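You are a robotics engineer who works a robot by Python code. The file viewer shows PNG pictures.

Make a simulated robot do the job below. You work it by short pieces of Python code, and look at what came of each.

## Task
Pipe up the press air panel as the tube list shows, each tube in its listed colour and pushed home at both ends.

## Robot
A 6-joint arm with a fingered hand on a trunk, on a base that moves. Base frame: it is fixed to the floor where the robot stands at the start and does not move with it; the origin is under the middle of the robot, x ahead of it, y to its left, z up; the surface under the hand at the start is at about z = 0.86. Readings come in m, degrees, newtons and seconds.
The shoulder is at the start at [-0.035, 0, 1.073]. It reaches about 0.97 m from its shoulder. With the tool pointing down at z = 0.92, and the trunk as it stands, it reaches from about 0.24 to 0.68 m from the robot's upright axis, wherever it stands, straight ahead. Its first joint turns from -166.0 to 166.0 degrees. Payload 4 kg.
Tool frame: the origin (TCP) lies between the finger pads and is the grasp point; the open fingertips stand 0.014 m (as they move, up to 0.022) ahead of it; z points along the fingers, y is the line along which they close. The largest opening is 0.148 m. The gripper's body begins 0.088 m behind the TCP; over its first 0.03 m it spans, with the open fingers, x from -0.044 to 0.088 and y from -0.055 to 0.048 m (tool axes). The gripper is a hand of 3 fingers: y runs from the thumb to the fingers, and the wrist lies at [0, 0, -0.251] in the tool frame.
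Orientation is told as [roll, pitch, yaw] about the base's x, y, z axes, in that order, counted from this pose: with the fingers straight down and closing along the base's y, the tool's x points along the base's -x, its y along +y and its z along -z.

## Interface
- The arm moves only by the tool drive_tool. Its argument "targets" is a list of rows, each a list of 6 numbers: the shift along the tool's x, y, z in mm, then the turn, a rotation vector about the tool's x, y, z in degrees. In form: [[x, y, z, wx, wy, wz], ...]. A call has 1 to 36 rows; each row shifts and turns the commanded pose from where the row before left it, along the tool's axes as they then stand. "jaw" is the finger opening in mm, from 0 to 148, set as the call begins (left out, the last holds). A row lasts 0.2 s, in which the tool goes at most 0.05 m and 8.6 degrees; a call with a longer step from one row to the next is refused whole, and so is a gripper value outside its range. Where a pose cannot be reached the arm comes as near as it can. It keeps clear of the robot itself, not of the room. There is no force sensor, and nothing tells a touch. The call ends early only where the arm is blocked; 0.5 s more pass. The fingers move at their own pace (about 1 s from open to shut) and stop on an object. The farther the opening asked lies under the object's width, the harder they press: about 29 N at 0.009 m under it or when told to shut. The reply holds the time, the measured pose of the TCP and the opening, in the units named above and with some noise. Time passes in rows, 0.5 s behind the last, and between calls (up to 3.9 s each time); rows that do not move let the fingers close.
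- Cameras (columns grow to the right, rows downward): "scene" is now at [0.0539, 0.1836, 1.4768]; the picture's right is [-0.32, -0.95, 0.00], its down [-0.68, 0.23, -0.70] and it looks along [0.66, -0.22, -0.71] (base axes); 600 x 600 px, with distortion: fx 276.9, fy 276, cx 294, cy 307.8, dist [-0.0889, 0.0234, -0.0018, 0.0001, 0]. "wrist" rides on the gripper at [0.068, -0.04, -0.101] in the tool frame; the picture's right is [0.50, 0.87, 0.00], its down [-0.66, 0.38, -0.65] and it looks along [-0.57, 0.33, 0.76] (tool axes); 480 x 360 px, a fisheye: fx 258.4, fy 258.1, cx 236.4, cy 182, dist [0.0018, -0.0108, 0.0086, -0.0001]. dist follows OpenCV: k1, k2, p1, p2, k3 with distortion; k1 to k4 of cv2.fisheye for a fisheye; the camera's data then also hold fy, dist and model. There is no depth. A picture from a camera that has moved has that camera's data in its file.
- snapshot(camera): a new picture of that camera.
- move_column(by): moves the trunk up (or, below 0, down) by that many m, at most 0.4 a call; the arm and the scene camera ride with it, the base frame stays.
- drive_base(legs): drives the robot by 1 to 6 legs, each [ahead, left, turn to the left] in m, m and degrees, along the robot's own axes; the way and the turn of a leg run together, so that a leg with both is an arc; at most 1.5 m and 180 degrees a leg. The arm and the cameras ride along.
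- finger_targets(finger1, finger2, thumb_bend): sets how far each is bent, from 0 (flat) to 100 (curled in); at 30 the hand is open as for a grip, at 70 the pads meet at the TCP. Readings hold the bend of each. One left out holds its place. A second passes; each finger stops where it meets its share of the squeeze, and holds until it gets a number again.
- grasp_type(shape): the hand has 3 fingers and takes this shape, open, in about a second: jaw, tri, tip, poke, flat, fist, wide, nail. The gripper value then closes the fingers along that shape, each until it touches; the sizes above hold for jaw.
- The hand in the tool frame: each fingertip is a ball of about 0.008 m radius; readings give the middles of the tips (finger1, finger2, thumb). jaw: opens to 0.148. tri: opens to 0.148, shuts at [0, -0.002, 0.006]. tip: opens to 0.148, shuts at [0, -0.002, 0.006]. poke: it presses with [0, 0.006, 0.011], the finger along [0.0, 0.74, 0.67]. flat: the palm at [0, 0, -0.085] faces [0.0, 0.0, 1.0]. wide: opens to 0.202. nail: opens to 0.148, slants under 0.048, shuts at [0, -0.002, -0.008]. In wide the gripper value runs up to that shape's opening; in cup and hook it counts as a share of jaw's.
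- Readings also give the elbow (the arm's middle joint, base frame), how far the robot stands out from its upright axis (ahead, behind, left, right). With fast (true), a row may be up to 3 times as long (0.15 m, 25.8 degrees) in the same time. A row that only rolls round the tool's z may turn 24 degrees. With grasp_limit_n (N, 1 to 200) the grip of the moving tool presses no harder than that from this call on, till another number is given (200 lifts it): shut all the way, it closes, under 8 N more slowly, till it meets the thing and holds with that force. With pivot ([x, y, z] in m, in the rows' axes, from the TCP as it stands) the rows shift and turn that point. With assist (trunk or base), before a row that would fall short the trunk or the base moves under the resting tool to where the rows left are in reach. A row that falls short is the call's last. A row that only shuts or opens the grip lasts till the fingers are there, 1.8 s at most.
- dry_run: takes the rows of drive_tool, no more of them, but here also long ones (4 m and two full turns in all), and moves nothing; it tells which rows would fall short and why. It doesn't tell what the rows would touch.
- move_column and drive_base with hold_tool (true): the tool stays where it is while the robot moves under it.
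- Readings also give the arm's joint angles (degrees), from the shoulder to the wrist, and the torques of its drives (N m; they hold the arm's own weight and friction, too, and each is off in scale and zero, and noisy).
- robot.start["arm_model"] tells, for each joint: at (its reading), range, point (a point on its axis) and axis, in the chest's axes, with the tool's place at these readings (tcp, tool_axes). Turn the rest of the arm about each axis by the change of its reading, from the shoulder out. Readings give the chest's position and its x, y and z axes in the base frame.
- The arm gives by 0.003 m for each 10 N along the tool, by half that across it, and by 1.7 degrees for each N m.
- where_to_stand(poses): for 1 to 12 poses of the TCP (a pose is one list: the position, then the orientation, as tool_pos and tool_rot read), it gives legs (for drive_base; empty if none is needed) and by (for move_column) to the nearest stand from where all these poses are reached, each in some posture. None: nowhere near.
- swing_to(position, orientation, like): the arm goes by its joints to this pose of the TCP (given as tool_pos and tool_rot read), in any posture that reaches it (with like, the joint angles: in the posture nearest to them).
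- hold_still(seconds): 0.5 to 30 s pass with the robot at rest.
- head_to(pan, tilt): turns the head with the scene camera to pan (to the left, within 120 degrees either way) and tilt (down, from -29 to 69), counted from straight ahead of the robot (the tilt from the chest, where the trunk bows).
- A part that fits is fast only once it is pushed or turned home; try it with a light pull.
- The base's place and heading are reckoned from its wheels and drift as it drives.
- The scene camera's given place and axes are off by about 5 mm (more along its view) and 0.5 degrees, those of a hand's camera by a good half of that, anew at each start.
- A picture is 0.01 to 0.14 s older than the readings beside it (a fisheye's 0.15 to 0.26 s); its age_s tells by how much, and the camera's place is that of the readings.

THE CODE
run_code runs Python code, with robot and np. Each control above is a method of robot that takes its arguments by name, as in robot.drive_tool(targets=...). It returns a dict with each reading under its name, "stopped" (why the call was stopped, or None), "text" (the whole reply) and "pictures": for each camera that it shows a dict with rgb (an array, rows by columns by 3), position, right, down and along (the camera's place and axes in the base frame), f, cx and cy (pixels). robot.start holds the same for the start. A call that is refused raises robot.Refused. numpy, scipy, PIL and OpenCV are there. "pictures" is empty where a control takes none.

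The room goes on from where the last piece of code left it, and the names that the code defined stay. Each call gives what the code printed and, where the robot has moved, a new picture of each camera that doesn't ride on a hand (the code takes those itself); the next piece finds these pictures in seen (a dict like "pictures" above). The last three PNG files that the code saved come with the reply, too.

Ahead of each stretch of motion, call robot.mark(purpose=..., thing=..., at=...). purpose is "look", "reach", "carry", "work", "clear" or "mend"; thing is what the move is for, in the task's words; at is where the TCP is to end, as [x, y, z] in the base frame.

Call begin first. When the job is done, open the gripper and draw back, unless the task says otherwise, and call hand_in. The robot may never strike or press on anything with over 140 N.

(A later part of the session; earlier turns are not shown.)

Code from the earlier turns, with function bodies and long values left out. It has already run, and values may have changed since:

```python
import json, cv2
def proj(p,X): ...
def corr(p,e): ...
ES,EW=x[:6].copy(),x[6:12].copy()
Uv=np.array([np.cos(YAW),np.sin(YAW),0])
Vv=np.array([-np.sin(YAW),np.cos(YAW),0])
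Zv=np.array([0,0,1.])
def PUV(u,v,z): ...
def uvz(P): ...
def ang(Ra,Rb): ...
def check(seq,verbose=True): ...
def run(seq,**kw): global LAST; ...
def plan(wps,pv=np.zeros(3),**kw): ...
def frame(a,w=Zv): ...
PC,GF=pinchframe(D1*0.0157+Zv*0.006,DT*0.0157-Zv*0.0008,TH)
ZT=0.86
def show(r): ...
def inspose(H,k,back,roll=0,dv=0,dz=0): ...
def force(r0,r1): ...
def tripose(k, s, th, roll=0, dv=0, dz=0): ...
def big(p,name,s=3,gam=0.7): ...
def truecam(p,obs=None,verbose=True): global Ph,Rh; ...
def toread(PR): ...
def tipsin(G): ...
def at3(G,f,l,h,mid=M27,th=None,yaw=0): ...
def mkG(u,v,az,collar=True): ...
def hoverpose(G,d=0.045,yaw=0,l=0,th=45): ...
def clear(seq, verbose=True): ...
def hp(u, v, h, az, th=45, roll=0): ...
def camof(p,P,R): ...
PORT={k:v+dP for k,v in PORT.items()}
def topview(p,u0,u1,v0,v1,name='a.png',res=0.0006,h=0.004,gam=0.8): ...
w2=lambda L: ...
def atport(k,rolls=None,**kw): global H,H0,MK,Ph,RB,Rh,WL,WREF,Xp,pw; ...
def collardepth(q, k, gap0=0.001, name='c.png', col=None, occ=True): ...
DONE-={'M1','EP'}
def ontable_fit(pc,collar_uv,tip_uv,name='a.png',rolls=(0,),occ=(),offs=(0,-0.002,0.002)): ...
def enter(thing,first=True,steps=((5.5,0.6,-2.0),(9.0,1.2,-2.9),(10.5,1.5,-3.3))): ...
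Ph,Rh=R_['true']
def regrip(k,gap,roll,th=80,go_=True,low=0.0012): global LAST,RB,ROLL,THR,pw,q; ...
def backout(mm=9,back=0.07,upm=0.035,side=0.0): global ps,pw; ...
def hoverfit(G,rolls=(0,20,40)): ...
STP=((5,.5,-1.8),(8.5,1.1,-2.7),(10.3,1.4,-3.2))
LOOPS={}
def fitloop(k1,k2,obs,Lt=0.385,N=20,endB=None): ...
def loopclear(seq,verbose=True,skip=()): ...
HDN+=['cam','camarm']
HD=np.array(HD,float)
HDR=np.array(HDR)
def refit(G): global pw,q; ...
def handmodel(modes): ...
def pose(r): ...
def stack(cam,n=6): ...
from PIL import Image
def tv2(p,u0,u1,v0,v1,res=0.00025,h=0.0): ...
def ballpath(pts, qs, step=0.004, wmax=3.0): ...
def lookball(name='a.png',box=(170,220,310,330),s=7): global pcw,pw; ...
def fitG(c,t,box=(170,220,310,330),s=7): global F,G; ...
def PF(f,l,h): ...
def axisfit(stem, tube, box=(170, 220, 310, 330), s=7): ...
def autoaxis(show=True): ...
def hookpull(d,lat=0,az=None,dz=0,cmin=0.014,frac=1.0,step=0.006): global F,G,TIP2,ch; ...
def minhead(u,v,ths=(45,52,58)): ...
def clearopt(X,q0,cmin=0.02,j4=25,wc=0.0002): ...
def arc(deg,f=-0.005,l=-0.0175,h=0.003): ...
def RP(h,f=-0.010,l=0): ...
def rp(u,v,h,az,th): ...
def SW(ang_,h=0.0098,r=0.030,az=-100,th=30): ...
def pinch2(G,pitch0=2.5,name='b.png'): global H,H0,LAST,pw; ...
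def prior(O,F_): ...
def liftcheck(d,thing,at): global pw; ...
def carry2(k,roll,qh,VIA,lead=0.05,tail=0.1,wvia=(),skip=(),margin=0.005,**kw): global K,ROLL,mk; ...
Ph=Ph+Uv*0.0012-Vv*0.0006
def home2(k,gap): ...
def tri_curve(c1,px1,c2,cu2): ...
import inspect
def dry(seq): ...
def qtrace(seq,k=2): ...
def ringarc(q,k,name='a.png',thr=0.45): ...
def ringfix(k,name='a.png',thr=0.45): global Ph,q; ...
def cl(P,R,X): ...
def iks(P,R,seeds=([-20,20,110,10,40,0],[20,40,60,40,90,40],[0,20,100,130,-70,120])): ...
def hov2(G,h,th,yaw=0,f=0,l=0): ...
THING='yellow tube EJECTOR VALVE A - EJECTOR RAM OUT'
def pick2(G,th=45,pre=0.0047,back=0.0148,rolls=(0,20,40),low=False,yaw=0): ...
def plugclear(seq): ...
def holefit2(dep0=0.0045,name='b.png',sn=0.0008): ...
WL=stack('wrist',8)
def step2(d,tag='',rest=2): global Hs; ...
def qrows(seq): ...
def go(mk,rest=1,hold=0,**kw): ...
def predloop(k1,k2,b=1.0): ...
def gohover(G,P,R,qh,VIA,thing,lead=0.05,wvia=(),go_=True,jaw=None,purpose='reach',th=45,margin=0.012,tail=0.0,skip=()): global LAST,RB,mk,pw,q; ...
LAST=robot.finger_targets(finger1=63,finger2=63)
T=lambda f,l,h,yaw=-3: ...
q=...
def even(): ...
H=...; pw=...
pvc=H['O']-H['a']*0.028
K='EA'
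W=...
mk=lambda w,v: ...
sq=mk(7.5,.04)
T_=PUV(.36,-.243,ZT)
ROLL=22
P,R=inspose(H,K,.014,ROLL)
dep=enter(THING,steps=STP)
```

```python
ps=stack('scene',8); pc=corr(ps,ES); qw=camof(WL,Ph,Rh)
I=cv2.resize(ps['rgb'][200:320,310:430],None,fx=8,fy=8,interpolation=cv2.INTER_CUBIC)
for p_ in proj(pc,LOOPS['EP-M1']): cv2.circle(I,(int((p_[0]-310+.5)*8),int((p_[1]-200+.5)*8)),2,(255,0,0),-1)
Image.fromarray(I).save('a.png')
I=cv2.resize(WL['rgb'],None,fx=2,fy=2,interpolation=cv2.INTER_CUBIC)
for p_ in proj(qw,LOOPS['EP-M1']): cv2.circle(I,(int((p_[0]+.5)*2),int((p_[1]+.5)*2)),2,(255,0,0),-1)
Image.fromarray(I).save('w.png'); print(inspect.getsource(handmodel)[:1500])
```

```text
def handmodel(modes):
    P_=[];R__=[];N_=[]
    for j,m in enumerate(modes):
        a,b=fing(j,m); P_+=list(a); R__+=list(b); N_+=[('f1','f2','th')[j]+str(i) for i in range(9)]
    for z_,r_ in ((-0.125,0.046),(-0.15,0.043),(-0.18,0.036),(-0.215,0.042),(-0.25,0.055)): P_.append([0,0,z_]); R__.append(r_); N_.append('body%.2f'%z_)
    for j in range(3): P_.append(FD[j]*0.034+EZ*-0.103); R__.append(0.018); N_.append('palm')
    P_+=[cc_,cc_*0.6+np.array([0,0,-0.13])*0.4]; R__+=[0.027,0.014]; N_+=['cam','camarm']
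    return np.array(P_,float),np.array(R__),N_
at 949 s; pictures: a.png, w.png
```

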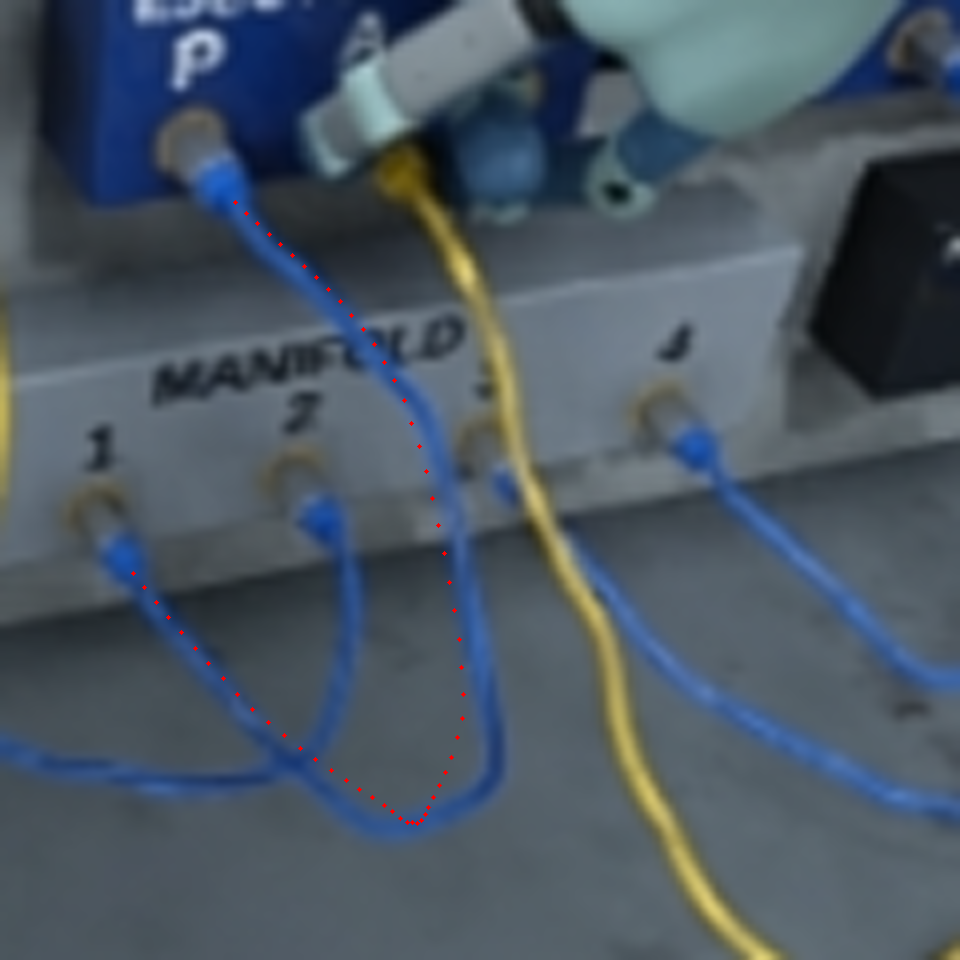

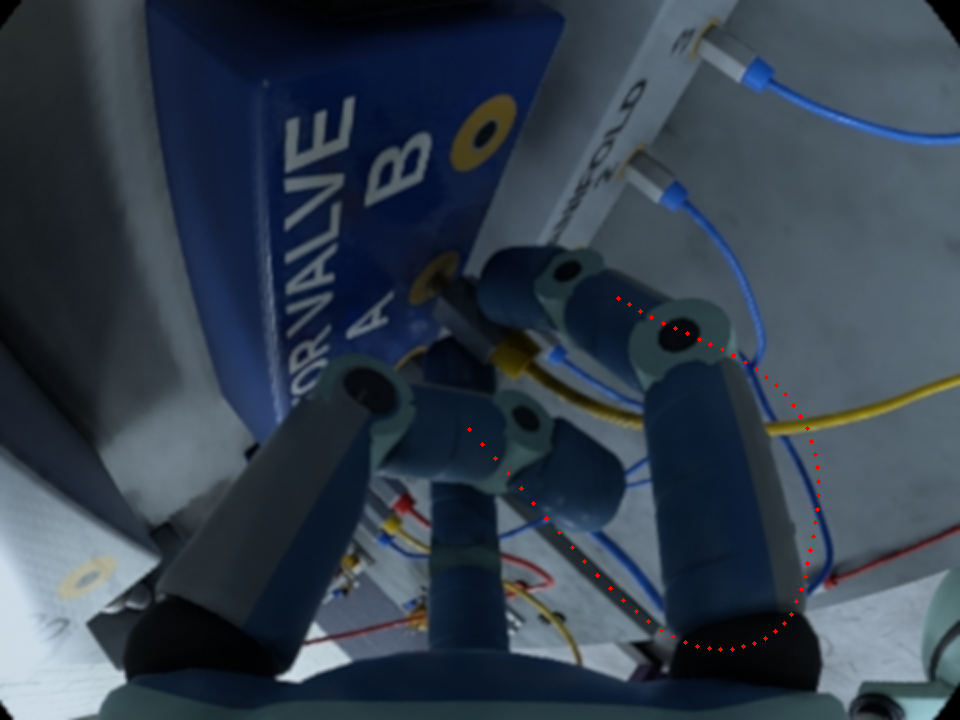

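```python
sc=np.array([(245,222),(300,280),(365,345),(420,410),(450,500),(470,620),(492,720),(490,780),(450,815),(390,828),(330,790),(250,715),(180,635),(140,585)])/8+[310-.44,200-.44]
wa=w2([(598,536),(630,570),(660,606)]); wb=w2([(812,588),(828,555),(818,505),(795,455),(772,415),(750,370)])
X=fitloop('EP','M1',[(pc,sc),(qw,wa),(qw,wb)],Lt=.378); print(uvz(X).round(3).tolist())
def rgpath(k,gap,roll,th,low=0.0012,sd=6.0):
    s=gap+0.0302; roll0=ROLL
    def T(s_,th_,ro,u_): return toread(tripose(k,s_,th_,ro,dv=-u_*np.sin(np.radians(ro)),dz=u_*np.cos(np.radians(ro))))
    a=Rh@GF[:,0]; th0=45+np.degrees(np.arcsin(a@(Zv*np.cos(np.radians(roll0))-Vv*np.sin(np.radians(roll0))))); th1=min(th0+4,47)
    n=int(np.ceil(np.hypot(th-th1,roll-roll0)/sd))
    return [T(s-0.005,th0+1,roll0,0.005),T(s+0.005,th1,roll0,0.008)]+[T(s+0.005*(1-f**4)+0.003*np.sin(np.pi*f),th1+(th-th1)*f,roll0+(roll-roll0)*f,0.008*(1-f**3)-low*f) for f in np.arange(1,n+1)/n]
gap=.014-dep*1e-3
for ro in (22,30,38,46):
    for th in (72,80):
        sq=rgpath('EA',gap,ro,th); print(ro,th,check(sq,False),[cl(P_,R_,LOOPS['EP-M1'])[0] for P_,R_ in sq],cl(*tripose('EA',.031,th,ro),LOOPS['EP-M1']),qrows(sq)[-1].round())
```

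```text
[[0.59, -0.059, 1.062], [0.571, -0.06, 1.061], [0.553, -0.062, 1.06], [0.534, -0.064, 1.06], [0.516, -0.064, 1.062], [0.497, -0.063, 1.063], [0.48, -0.062, 1.056], [0.464, -0.062, 1.045], [0.451, -0.062, 1.032], [0.441, -0.063, 1.016], [0.436, -0.063, 0.998], [0.439, -0.062, 0.98], [0.451, -0.06, 0.965], [0.466, -0.058, 0.955], [0.483, -0.057, 0.947], [0.501, -0.058, 0.94], [0.518, -0.059, 0.933], [0.537, -0.056, 0.932], [0.554, -0.051, 0.935], [0.572, -0.046, 0.939], [0.59, -0.042, 0.942]]
22 72 True [17, 18, 17, 14, 11, 7, 2, -5] (-3, 'f2') [  5.  -1. 117. 123.  34.  67.]
22 80 True [17, 18, 17, 14, 11, 7, 2, -4, -10] (-9, 'f2') [  4.   1. 122. 141.  42.  50.]
30 72 True [17, 18, 17, 16, 13, 10, 6, 0] (2, 'f2') [  7.   0. 117. 121.  38.  76.]
30 80 True [17, 18, 17, 15, 13, 10, 6, 1, -5] (-3, 'f2') [  5.   1. 122. 139.  43.  59.]
38 72 True [17, 18, 18, 17, 15, 13, 9, 5] (7, 'f2') [  8.   1. 117. 120.  42.  84.]
38 80 True [17, 18, 18, 17, 16, 14, 11, 8, 5, 1] (2, 'f2') [  5.   2. 122. 138.  45.  68.]
46 72 True [17, 18, 18, 18, 18, 17, 15, 13, 10] (12, 'f2') [  9.   2. 117. 119.  46.  91.]
46 80 True [17, 18, 18, 18, 17, 16, 14, 12, 9, 6] (8, 'f2') [  6.   2. 122. 137.  48.  76.]
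at 949 s; pictures: none, as the robot has not moved
```

```python
regrip('EA',gap,42,th=78); big(pw,'w.png',2)
```

```text
t 953.9 err mm [-1.1 -0.1  0.2] deg 0.22 q [6.6, 1.7, 0.0, 120.9, 133.3, 45.8, 75.3]
rings ['EB'] true-read uvz mm [ 0.3 -1.5 -1.5] deg 0.27
P3 [-38.1   1.9  -1.6]
at 954 s; pictures: scene, c.png, w.png
```

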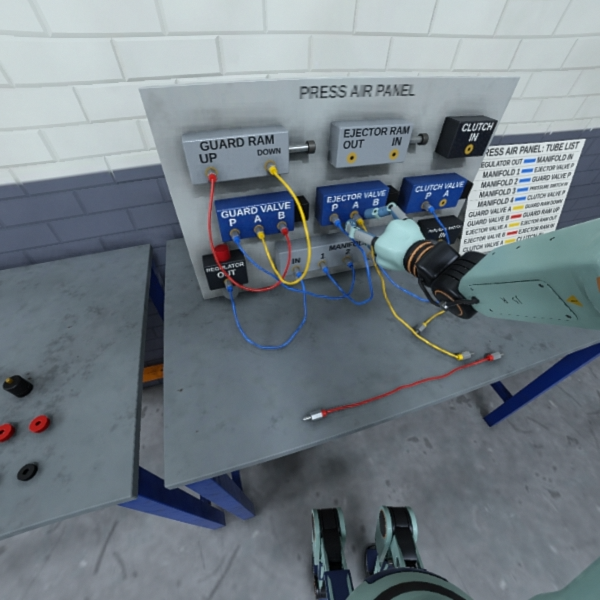

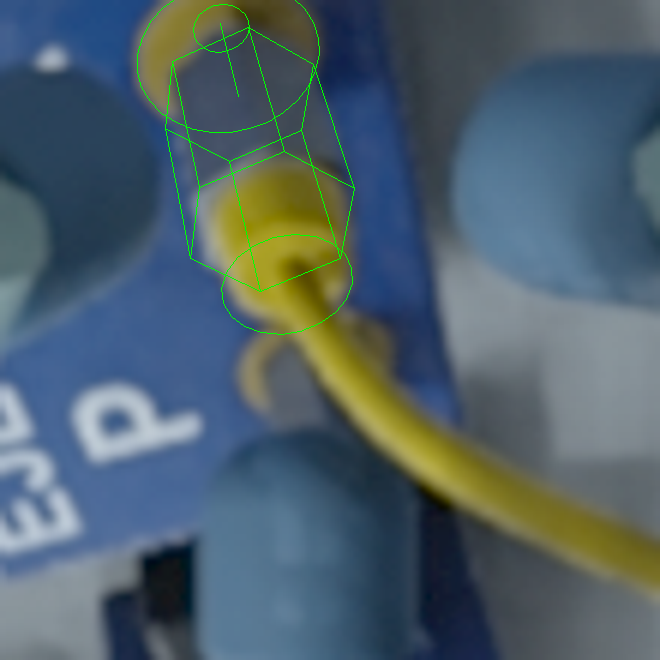

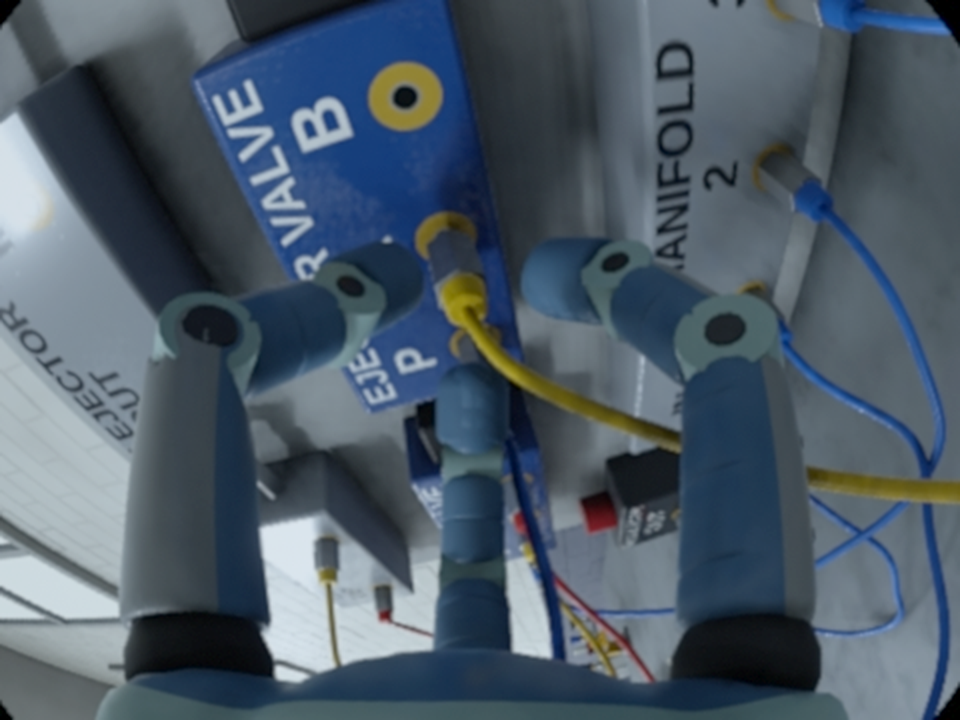

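```python
f=collardepth(q,'EA',gap0=0.0065,name='a.png'); gap=float(np.clip((PORT['EA']-f['O'])@Uv,0.0058,0.0075))
f=home2('EA',gap)
if f[0]>15: f=collardepth(q,'EA',name='a.png')
```

```text
EA gap mm 6.2 off [ 0.3 -0.1] rms 8.0
trim [ 2.1 -1.1  0.7]
955.2 jaw [68.0, 68.0, 68.0] [[0.0097, 0.0058, 0.0063], [-0.0089, 0.0069, 0.0059], [-0.0003, -0.0121, 0.0057]] 0.0067
F [1.6 0.2 0. ] P3 [-39.8  -0.1  -0.6] tips u [-40.7 -41.4 -37.6]
957.6 jaw [71.0, 69.0, 69.0] [[0.0069, 0.0043, 0.0041], [-0.0088, 0.0058, 0.0049], [-0.0001, -0.0065, 0.0045]] 0.0065
F [23.1  2.6  1.9] P3 [-31.4  -2.5   1. ] tips u [-34.2 -33.7 -31.5]
EA gap mm 0.4 off [-0.1  0.1] rms 4.7
at 958 s; pictures: scene, b.png, c.png, a.png
```

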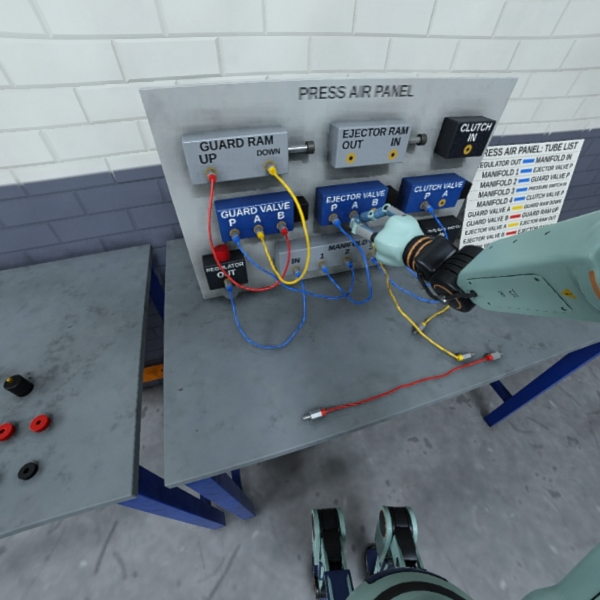

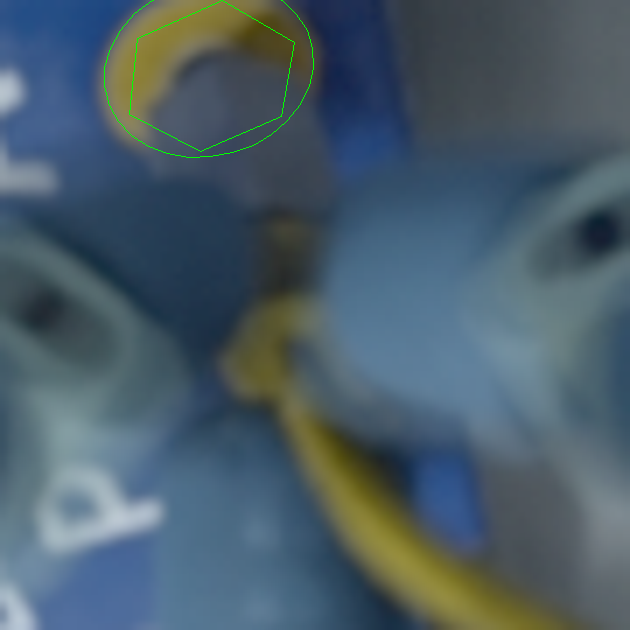

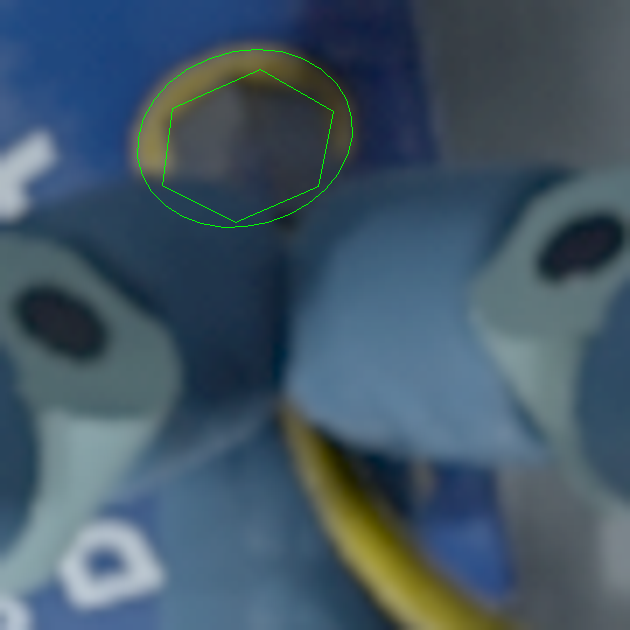

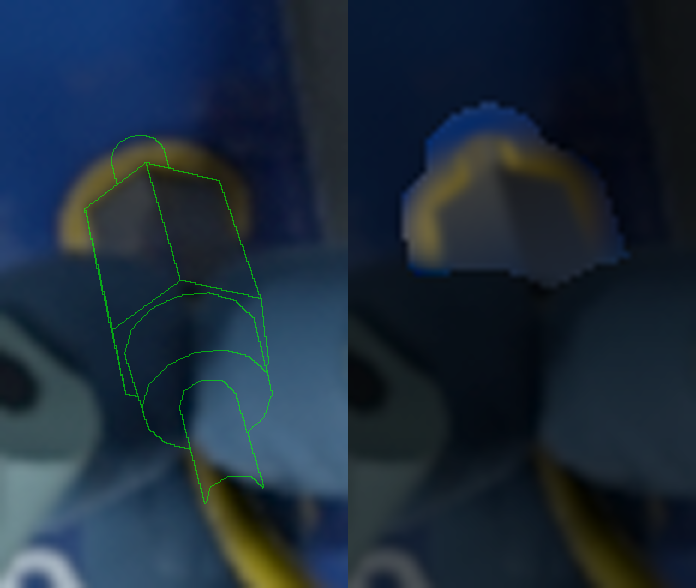

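```python
DONE.add('EA'); backout(8,back=.09,upm=.06)
ps=stack('scene',8); topview(ps,0.25,0.55,-0.45,-0.05,name='b.png',res=0.0004)
```

```text
unloaded F [3.6 2.4 1.3]
t 960.5 err mm [0.6 0.3 0.6] deg 0.3 q [20.4, -9.2, 0.0, 126.4, 116.6, 52.6, 90.2]
at 961 s; pictures: scene, w.png, b.png
```

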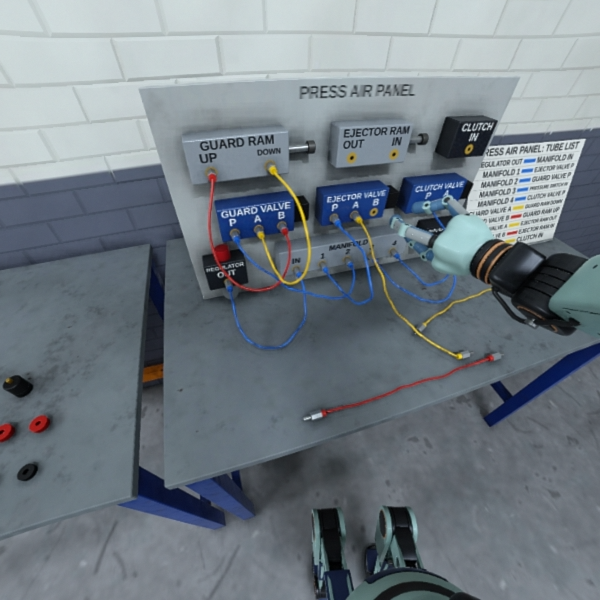

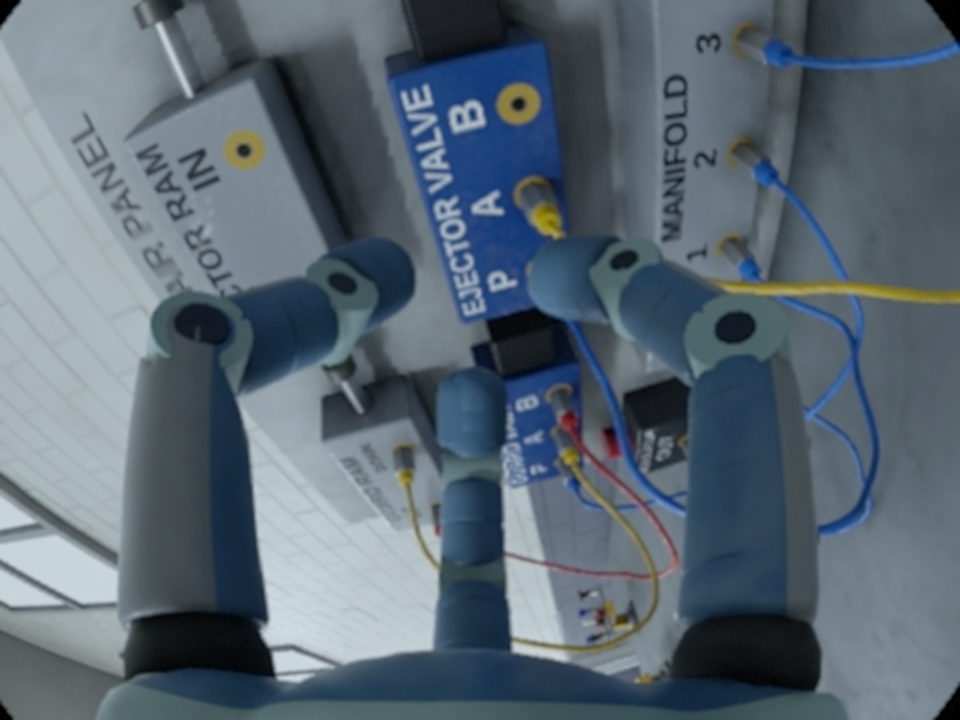

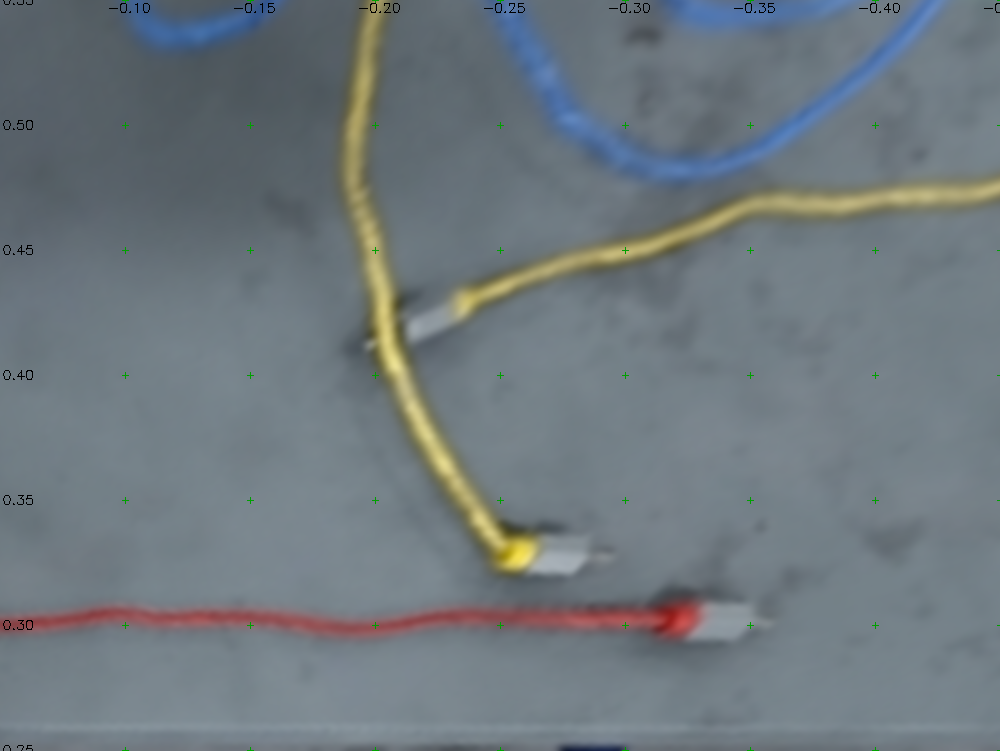

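```python
pc=corr(ps,ES); q=truecam(pw)
def tracecol(p,box,col='yellow'):
    x0,y0,x1,y1=box; I=p['rgb'][y0:y1,x0:x1].astype(float)
    S=((I[...,0]+I[...,1])/2-I[...,2]) if col=='yellow' else I[...,0]-(I[...,1]+I[...,2])/2
    return S
G=ontable_fit(pc,proj(pc,PUV(.328,-.25,ZT+.007))[0],proj(pc,PUV(.327,-.292,ZT+.007))[0],rolls=(0,30),name='b.png')
sc=np.array([(363,226),(367,236),(371.5,249),(376,262),(383,275),(387,290),(397,310),(410,324),(425,340),(443,350),(454,355)],float)
X=fitloop('EA','tail',[(pc,sc),(q,w2([(725,288),(830,287),(955,297)]))],Lt=.378,endB=G['O']-G['a']*0.027); print(uvz(X[::2]).round(3).tolist())
I=cv2.resize(ps['rgb'][200:380,330:510],None,fx=5,fy=5,interpolation=cv2.INTER_CUBIC)
for p_ in proj(pc,LOOPS['EA-tail']): cv2.circle(I,(int((p_[0]-330+.5)*5),int((p_[1]-200+.5)*5)),2,(255,0,0),-1)
Image.fromarray(I).save('a.png')
Gh=dict(G); Gh['O']=G['O']-Uv*0.003; P,R=hoverpose(Gh,0.045,th=37); print(iks(P,R),uvz(pose(LAST)[0]+pose(LAST)[1]@PC))
VIA=[PUV(.43,-.235,1.10),PUV(.345,-.27,1.0)]
gohover(G,P,R,[5,-6,128,125,-45,110],VIA,THING,lead=0.05,tail=0.05,th=37,go_=False)
```

```text
rings ['EB', 'EI'] true-read uvz mm [ 1.6 -0.4 -3.5] deg 0.2
O uvz [ 0.3269 -0.2758  0.8683] az -95.8 init az -91.4 roll 5 rms 10.6
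[[0.59, -0.107, 1.062], [0.556, -0.111, 1.044], [0.525, -0.114, 1.02], [0.501, -0.125, 0.992], [0.477, -0.135, 0.963], [0.447, -0.143, 0.94], [0.412, -0.153, 0.928], [0.377, -0.166, 0.918], [0.347, -0.188, 0.907], [0.329, -0.218, 0.892], [0.33, -0.249, 0.868]]
[[-2, -1, 121, -49, 53, -67], [-2, -1, 121, 131, -53, 113]] [ 0.4981 -0.1416  1.1037]
rows 16 ok True ikerr 0.0 qend [ -2.  -1. 121. 131. -53. 113.] min [ -2. -23. 121. 117. -53.  90.] max [ 24.  -1. 131. 131.  53. 113.] step [ 3.  5.  3.  8.  9. 10.] zmin 0.8989 umax 0.5013
panel clearance mm 135.6 (0, 't2')
loop EA-tail 18 mm (15, 'f1', [0.329, -0.223, 0.888])
loops 0.018
0 [ 22. -10. 127. 117.  53.  90.] [ 0.493 -0.15   1.104] az -25 el 24
2 [ 24. -14. 129. 118.  41.  92.] [ 0.468 -0.191  1.103] az -35 el 21
4 [ 22. -20. 130. 121.  25.  96.] [ 0.439 -0.227  1.101] az -47 el 16
6 [ 19. -23. 130. 124.   7.  99.] [ 0.405 -0.252  1.085] az -60 el 10
8 [ 16. -22. 131. 124.  -9. 104.] [ 0.37  -0.267  1.044] az -70 el 3
10 [ 11. -18. 129. 127. -25. 107.] [ 0.345 -0.27   0.999] az -80 el -4
12 [  4. -10. 125. 129. -41. 111.] [ 0.332 -0.26   0.956] az -90 el -7
14 [ -1.  -2. 121. 131. -53. 113.] [ 0.328 -0.242  0.917] az -96 el -8
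15 [ -2.  -1. 121. 131. -53. 113.] [ 0.328 -0.237  0.908] az -96 el -8
at 961 s; pictures: scene, b.png, a.png
```

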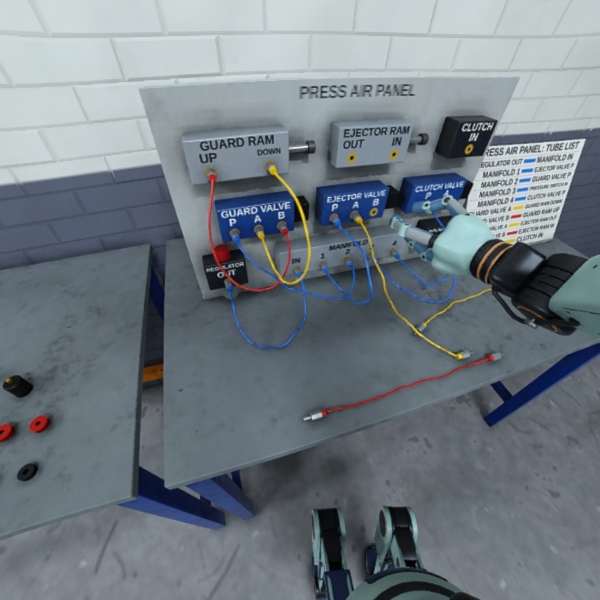

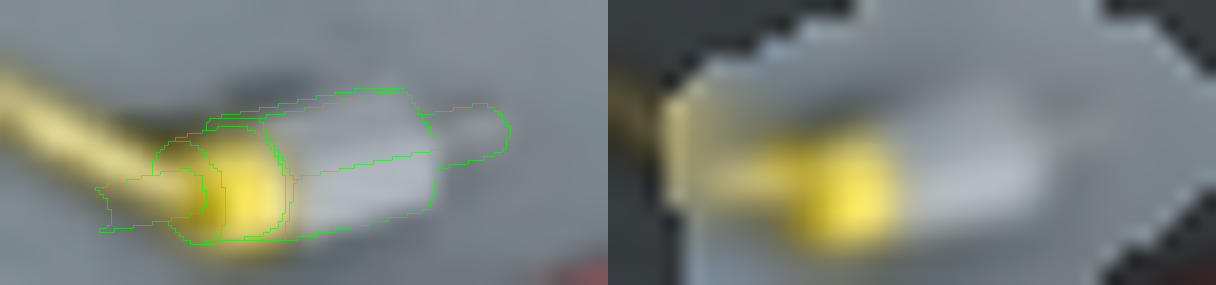

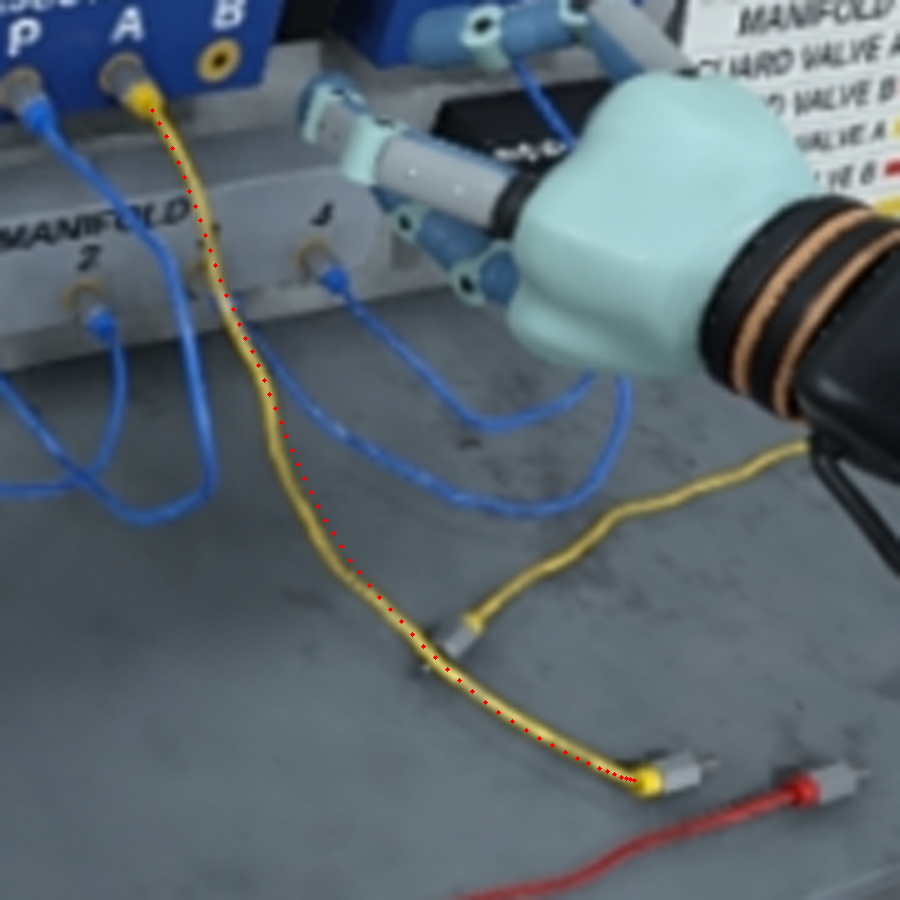

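```python
Gh=mkG(.327,-.249,-91); P,R=hoverpose(Gh,0.045,th=37)
if gohover(G,P,R,[0,-2,122,130,-50,112],VIA,THING,lead=0.05,tail=0.05,th=37):
    G=hoverfit(Gh); Image.fromarray(tv2(q,0.27,0.43,-0.36,-0.16,res=0.0002,h=0.004)).save('b.png')
```

```text
rows 16 ok True ikerr 0.0 qend [ -1.  -2. 123. 129. -49. 110.] min [ -1. -23. 123. 117. -49.  90.] max [ 24.  -2. 131. 129.  53. 110.] step [3. 5. 2. 5. 9. 8.] zmin 0.8989 umax 0.5015
panel clearance mm 135.4 (0, 't2')
loop EA-tail 18 mm (15, 'f2', [0.329, -0.223, 0.888])
loops 0.018
t 964.3 err mm [ 0.4  0.3 -1.9] deg 0.5 q [-1.5, -2.1, 0.0, 123.0, 129.0, -49.6, 110.6]
rings [] true-read uvz mm [-0.8  0.9 -0.7] deg 0.11
O uvz [ 0.3267 -0.2743  0.8686] az -92.0 init az -91.0 roll 47 rms 3.5
tips in plug frame (fwd,left,up) [[-40.3, -20.6, 36.7], [-39.3, 16.6, 35.7]] hand yaw vs plug 1.1
at 965 s; pictures: scene, w.png, a.png, b.png
```

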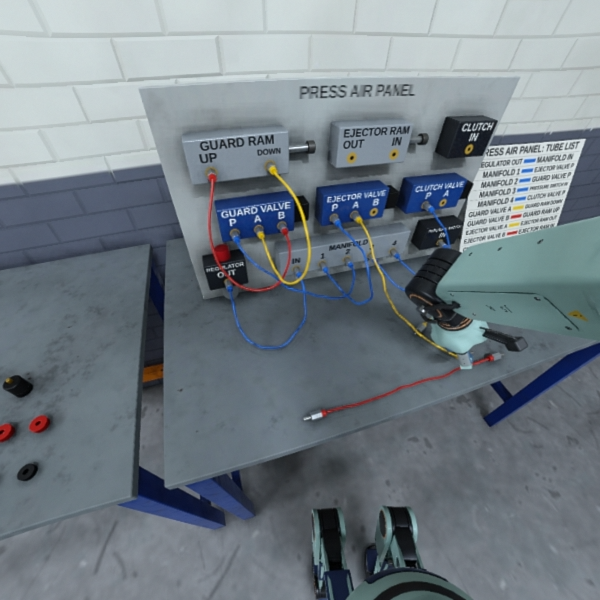

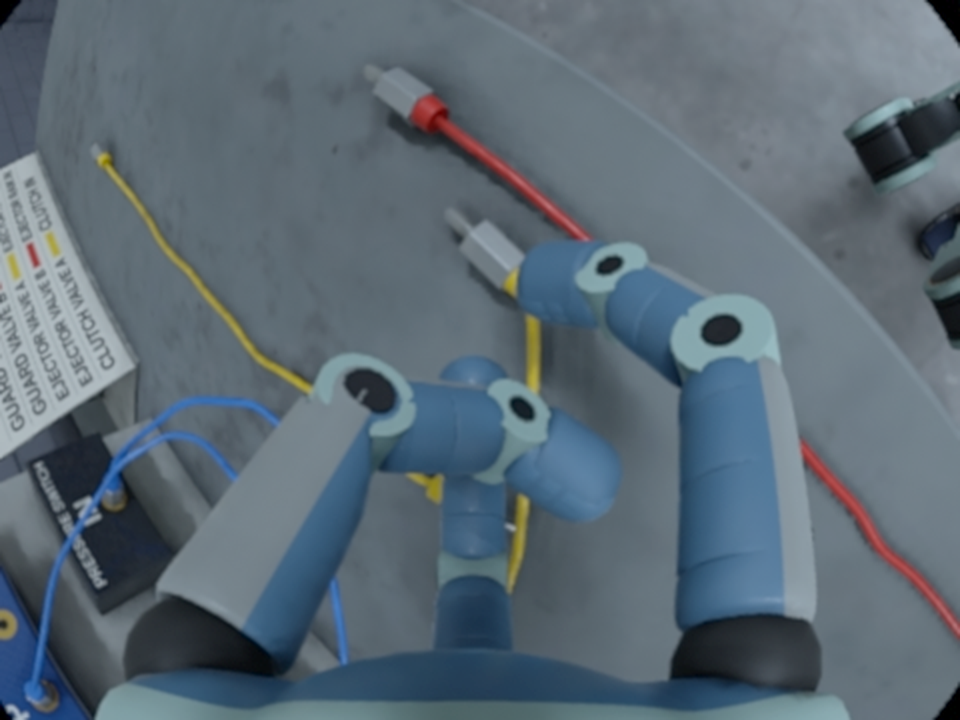

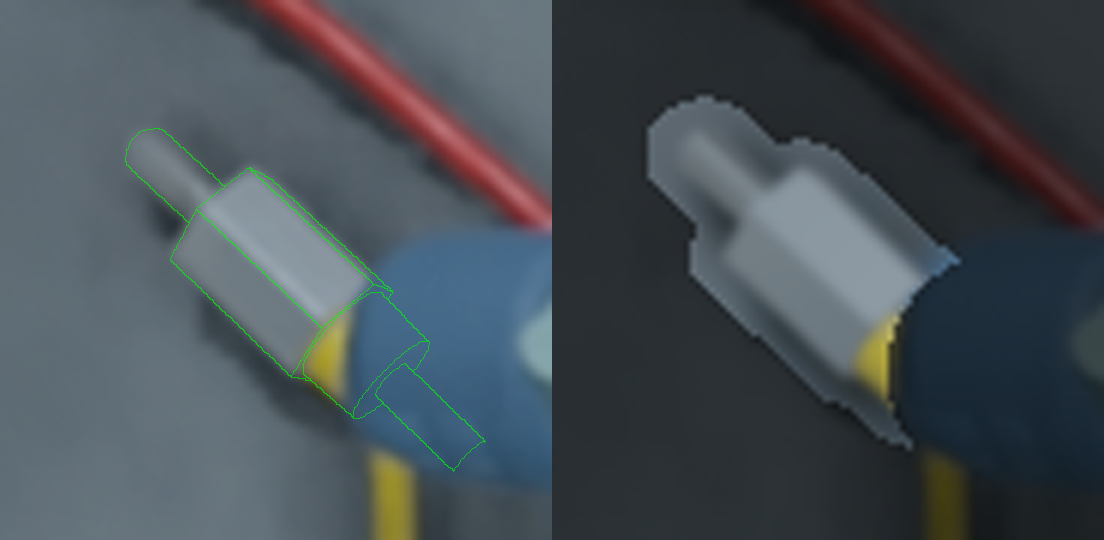

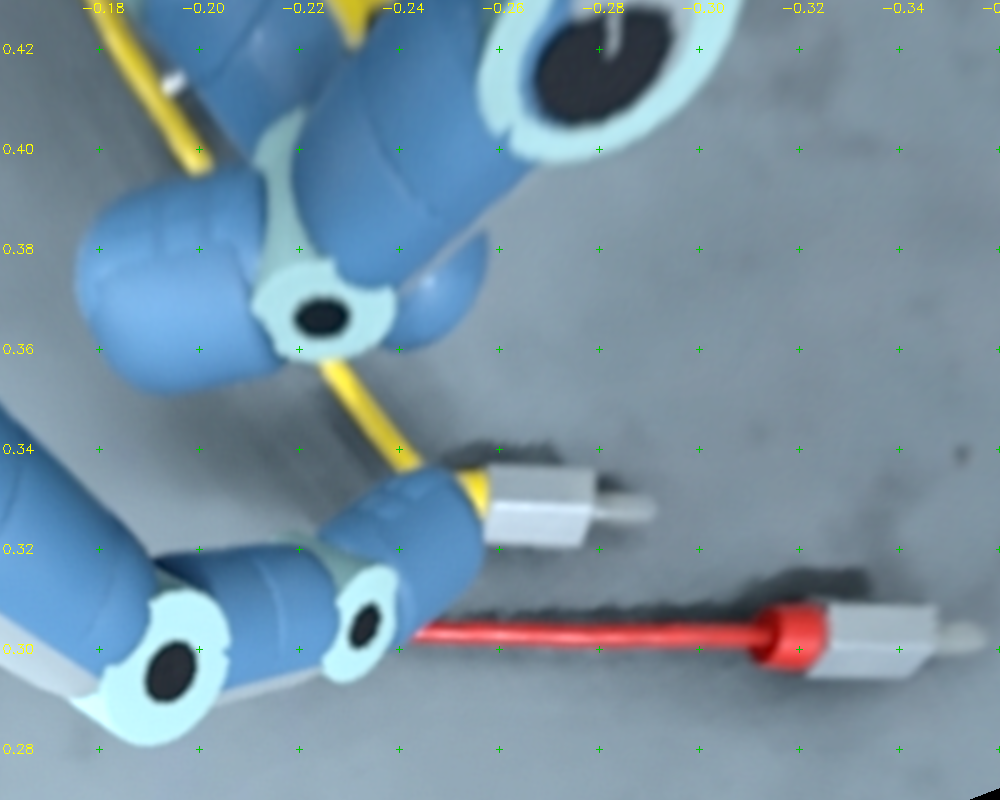

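```python
for X_,d_ in tri_curve(q,w2([(533,325),(533,360),(533,390),(523,500),(519,550),(511,588)]),pc,sc): print(uvz(X_-Zv*ZT).round(3),round(d_,2),((X_-G['O'])@frame(G['a'])*1000).round())
ft=np.array(LAST['fingertips']); mid=(ft[0]+ft[1])/2; mid[0]=0; mid[2]=0.006
for th in (37,33):
    P_,R_=at3(G,-0.015,0,0.008,mid=mid,th=th); W_=(P_+HD@R_.T-G['O'])@frame(G['a'])*1000
    print(th,[(w_.round().astype(int).tolist(),int(r_*1000)) for w_,r_,n_ in zip(W_,HDR,HDN) if n_=='f2'][::2])
```

```text
[ 0.335 -0.239  0.01 ] 0.12 [-36.   8.   3.]
[ 0.346 -0.232  0.008] 0.11 [-43.  18.   1.]
[ 0.354 -0.225  0.009] 0.17 [-50.  26.   2.]
[ 0.389 -0.2    0.014] 0.17 [-76.  59.   7.]
[ 0.396 -0.188  0.027] 0.14 [-88.  66.  20.]
[ 0.405 -0.18   0.035] 0.15 [-97.  75.  28.]
37 [([-78, 32, 75], 12), ([-61, 40, 45], 12), ([-45, 39, 23], 10), ([-29, 30, 11], 9), ([-19, 22, 5], 9)]
33 [([-73, 32, 79], 12), ([-58, 40, 48], 12), ([-43, 39, 25], 10), ([-28, 30, 12], 9), ([-18, 22, 5], 9)]
at 965 s; pictures: none, as the robot has not moved
```

```python
T=lambda f,l,h,yaw=0: at3(G,f,l,h,mid=mid,th=38,yaw=yaw)
seq=plan([T(-0.019,0,0.024),T(-0.016,0.001,0.0145)],mid,w=6,v=0.016,ramp=1)+[T(-0.016,l,0.0143) for l in (0.006,0.010,0.0125)]
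assert check(seq) and dry(seq); run(seq+[seq[-1]])
pw=stack('wrist',8); q=truecam(pw); Gn=dict(G); Gn['O']=G['O']+frame(G['a'])[:,1]*0.008; G=hoverfit(Gn); RB=LAST
big(pw,'w.png',2)
if uvz(G['O']-G['a']*0.015)[0]>0.3315 and G['rms']<7: G=pick2(G,th=38,low=True)
```

```text
rows 7 ok True ikerr 0.0 qend [  2.   4. 121. 125. -46. 114.] min [ -1.  -2. 121. 125. -50. 110.] max [  2.   4. 123. 129. -45. 115.] step [1. 2. 1. 2. 1. 2.] zmin 0.8687 umax 0.4006
t 967.2 err mm [-0.2  0.5  1.1] deg 0.28 q [1.3, 3.5, 0.0, 121.2, 125.6, -46.0, 114.1]
rings [] true-read uvz mm [-2.3 -0.1 -0.6] deg 0.18
O uvz [ 0.3334 -0.2755  0.8684] az -93.7 init az -92.0 roll 12 rms 6.0
tips in plug frame (fwd,left,up) [[-15.8, -15.6, 9.4], [-16.7, 22.0, 8.5]] hand yaw vs plug 1.7
t 969.0 err mm [-0.2 -0.7  3.3] deg 0.45 q [1.3, 4.4, 0.0, 121.8, 124.5, -45.9, 117.5]
bench force [  0.6   2.1 -14.4]
rings [] true-read uvz mm [-1.6  0.8  0.1] deg 0.17
O uvz [ 0.3326 -0.2752  0.8695] az -91.7 init az -93.5 roll 20 rms 6.6
tips in plug frame (fwd,left,up) [[-17.2, -15.6, -1.2], [-13.2, 20.4, -1.0]] hand yaw vs plug -2.1
NOT CLOSED
at 969 s; pictures: scene, w.png, a.png
```

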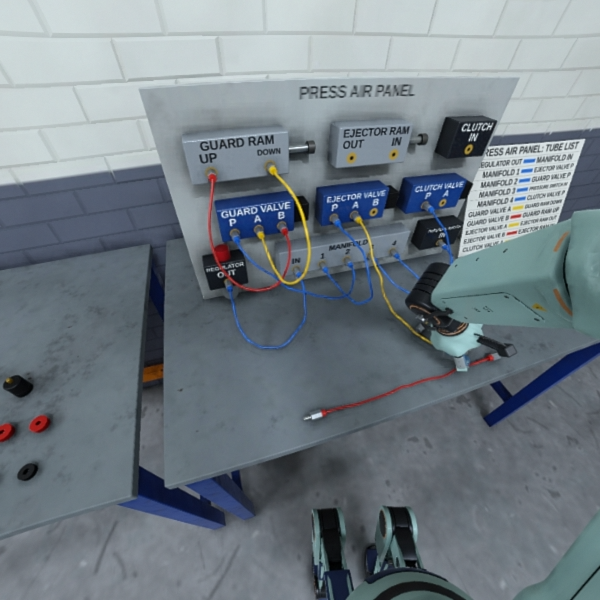

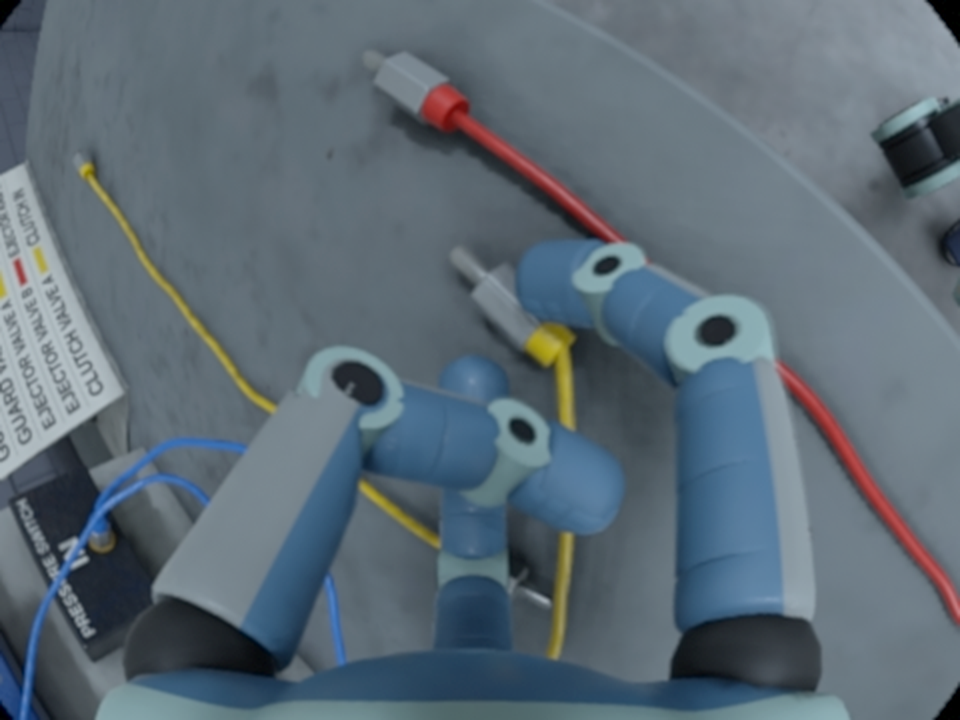

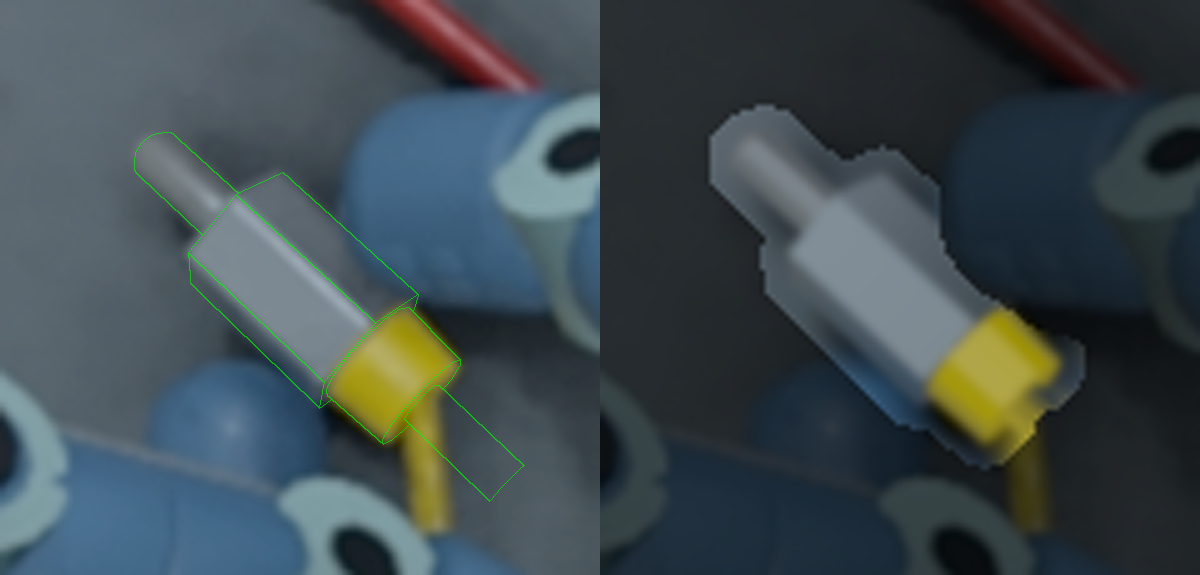

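```python
show(LAST)
def reseat(G,th,yaw=0,back=0.0148,up=0.0035):
    # ease off the bench, square up to the plug, press down again
    global pw,q
    P0,R0_=pose(LAST); P1,R1=at3(G,-back,0,0.008,mid=MID63,th=th,yaw=yaw); d=P1-P0; d[2]=0
    seq=[(P0+Zv*up+Zv*0.0015,R0_),(P0+d+Zv*up+Zv*0.0015,R1),(P0+d+Zv*0.0025,R1),(P0+d+Zv*0.0008,R1)]
    print('shift',(uvz(d)*1000).round(1),'turn',round(ang(R0_,R1),1)); run(seq+[seq[-1]]*2); print('bench force',force(RB,LAST)); show(LAST); return refit(G)
MID63=np.array([0,0.0103,0.006])
Gt=dict(G); dz=G['O'][2]-(ZT+0.0074); ry=G['O']-q['position']; Gt['O']=G['O']+ry*(-dz/ry[2])
print(uvz(Gt['O'])); tipsin(Gt)
G,t_=reseat(Gt,38)
```

```text
969.0 fingers [64.0, 63.0, 100.0] [[0.0174, 0.0117, 0.0049], [-0.0187, 0.0096, 0.0066], [-0.0011, 0.0278, -0.039]] 0.0348
[ 0.3331 -0.2756  0.8686]
tips in plug frame (fwd,left,up) [[-17.6, -16.1, -0.3], [-13.5, 19.8, -0.1]] hand yaw vs plug -2.1
shift [-0.9 -0.4  0. ] turn 2.2
t 970.4 err mm [ 0.3  0.3 -0.5] deg 0.26 q [1.7, 3.8, 0.0, 122.5, 124.0, -44.7, 115.8]
bench force [ -1.    0.  -12.2]
970.4 fingers [65.0, 64.0, 100.0] [[0.0138, 0.011, 0.0062], [-0.0165, 0.009, 0.0074], [-0.0011, 0.0278, -0.039]] 0.0343
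rings [] true-read uvz mm [-0.6  1.8  0.3] deg 0.26
O uvz [ 0.3359 -0.2747  0.8686] az -92.3 init az -91.9 roll 13 rms 7.3
tips in plug frame (fwd,left,up) [[-15.4, -15.4, 0.3], [-13.4, 14.9, 0.4]] hand yaw vs plug 0.5
at 970 s; pictures: scene, a.png
```

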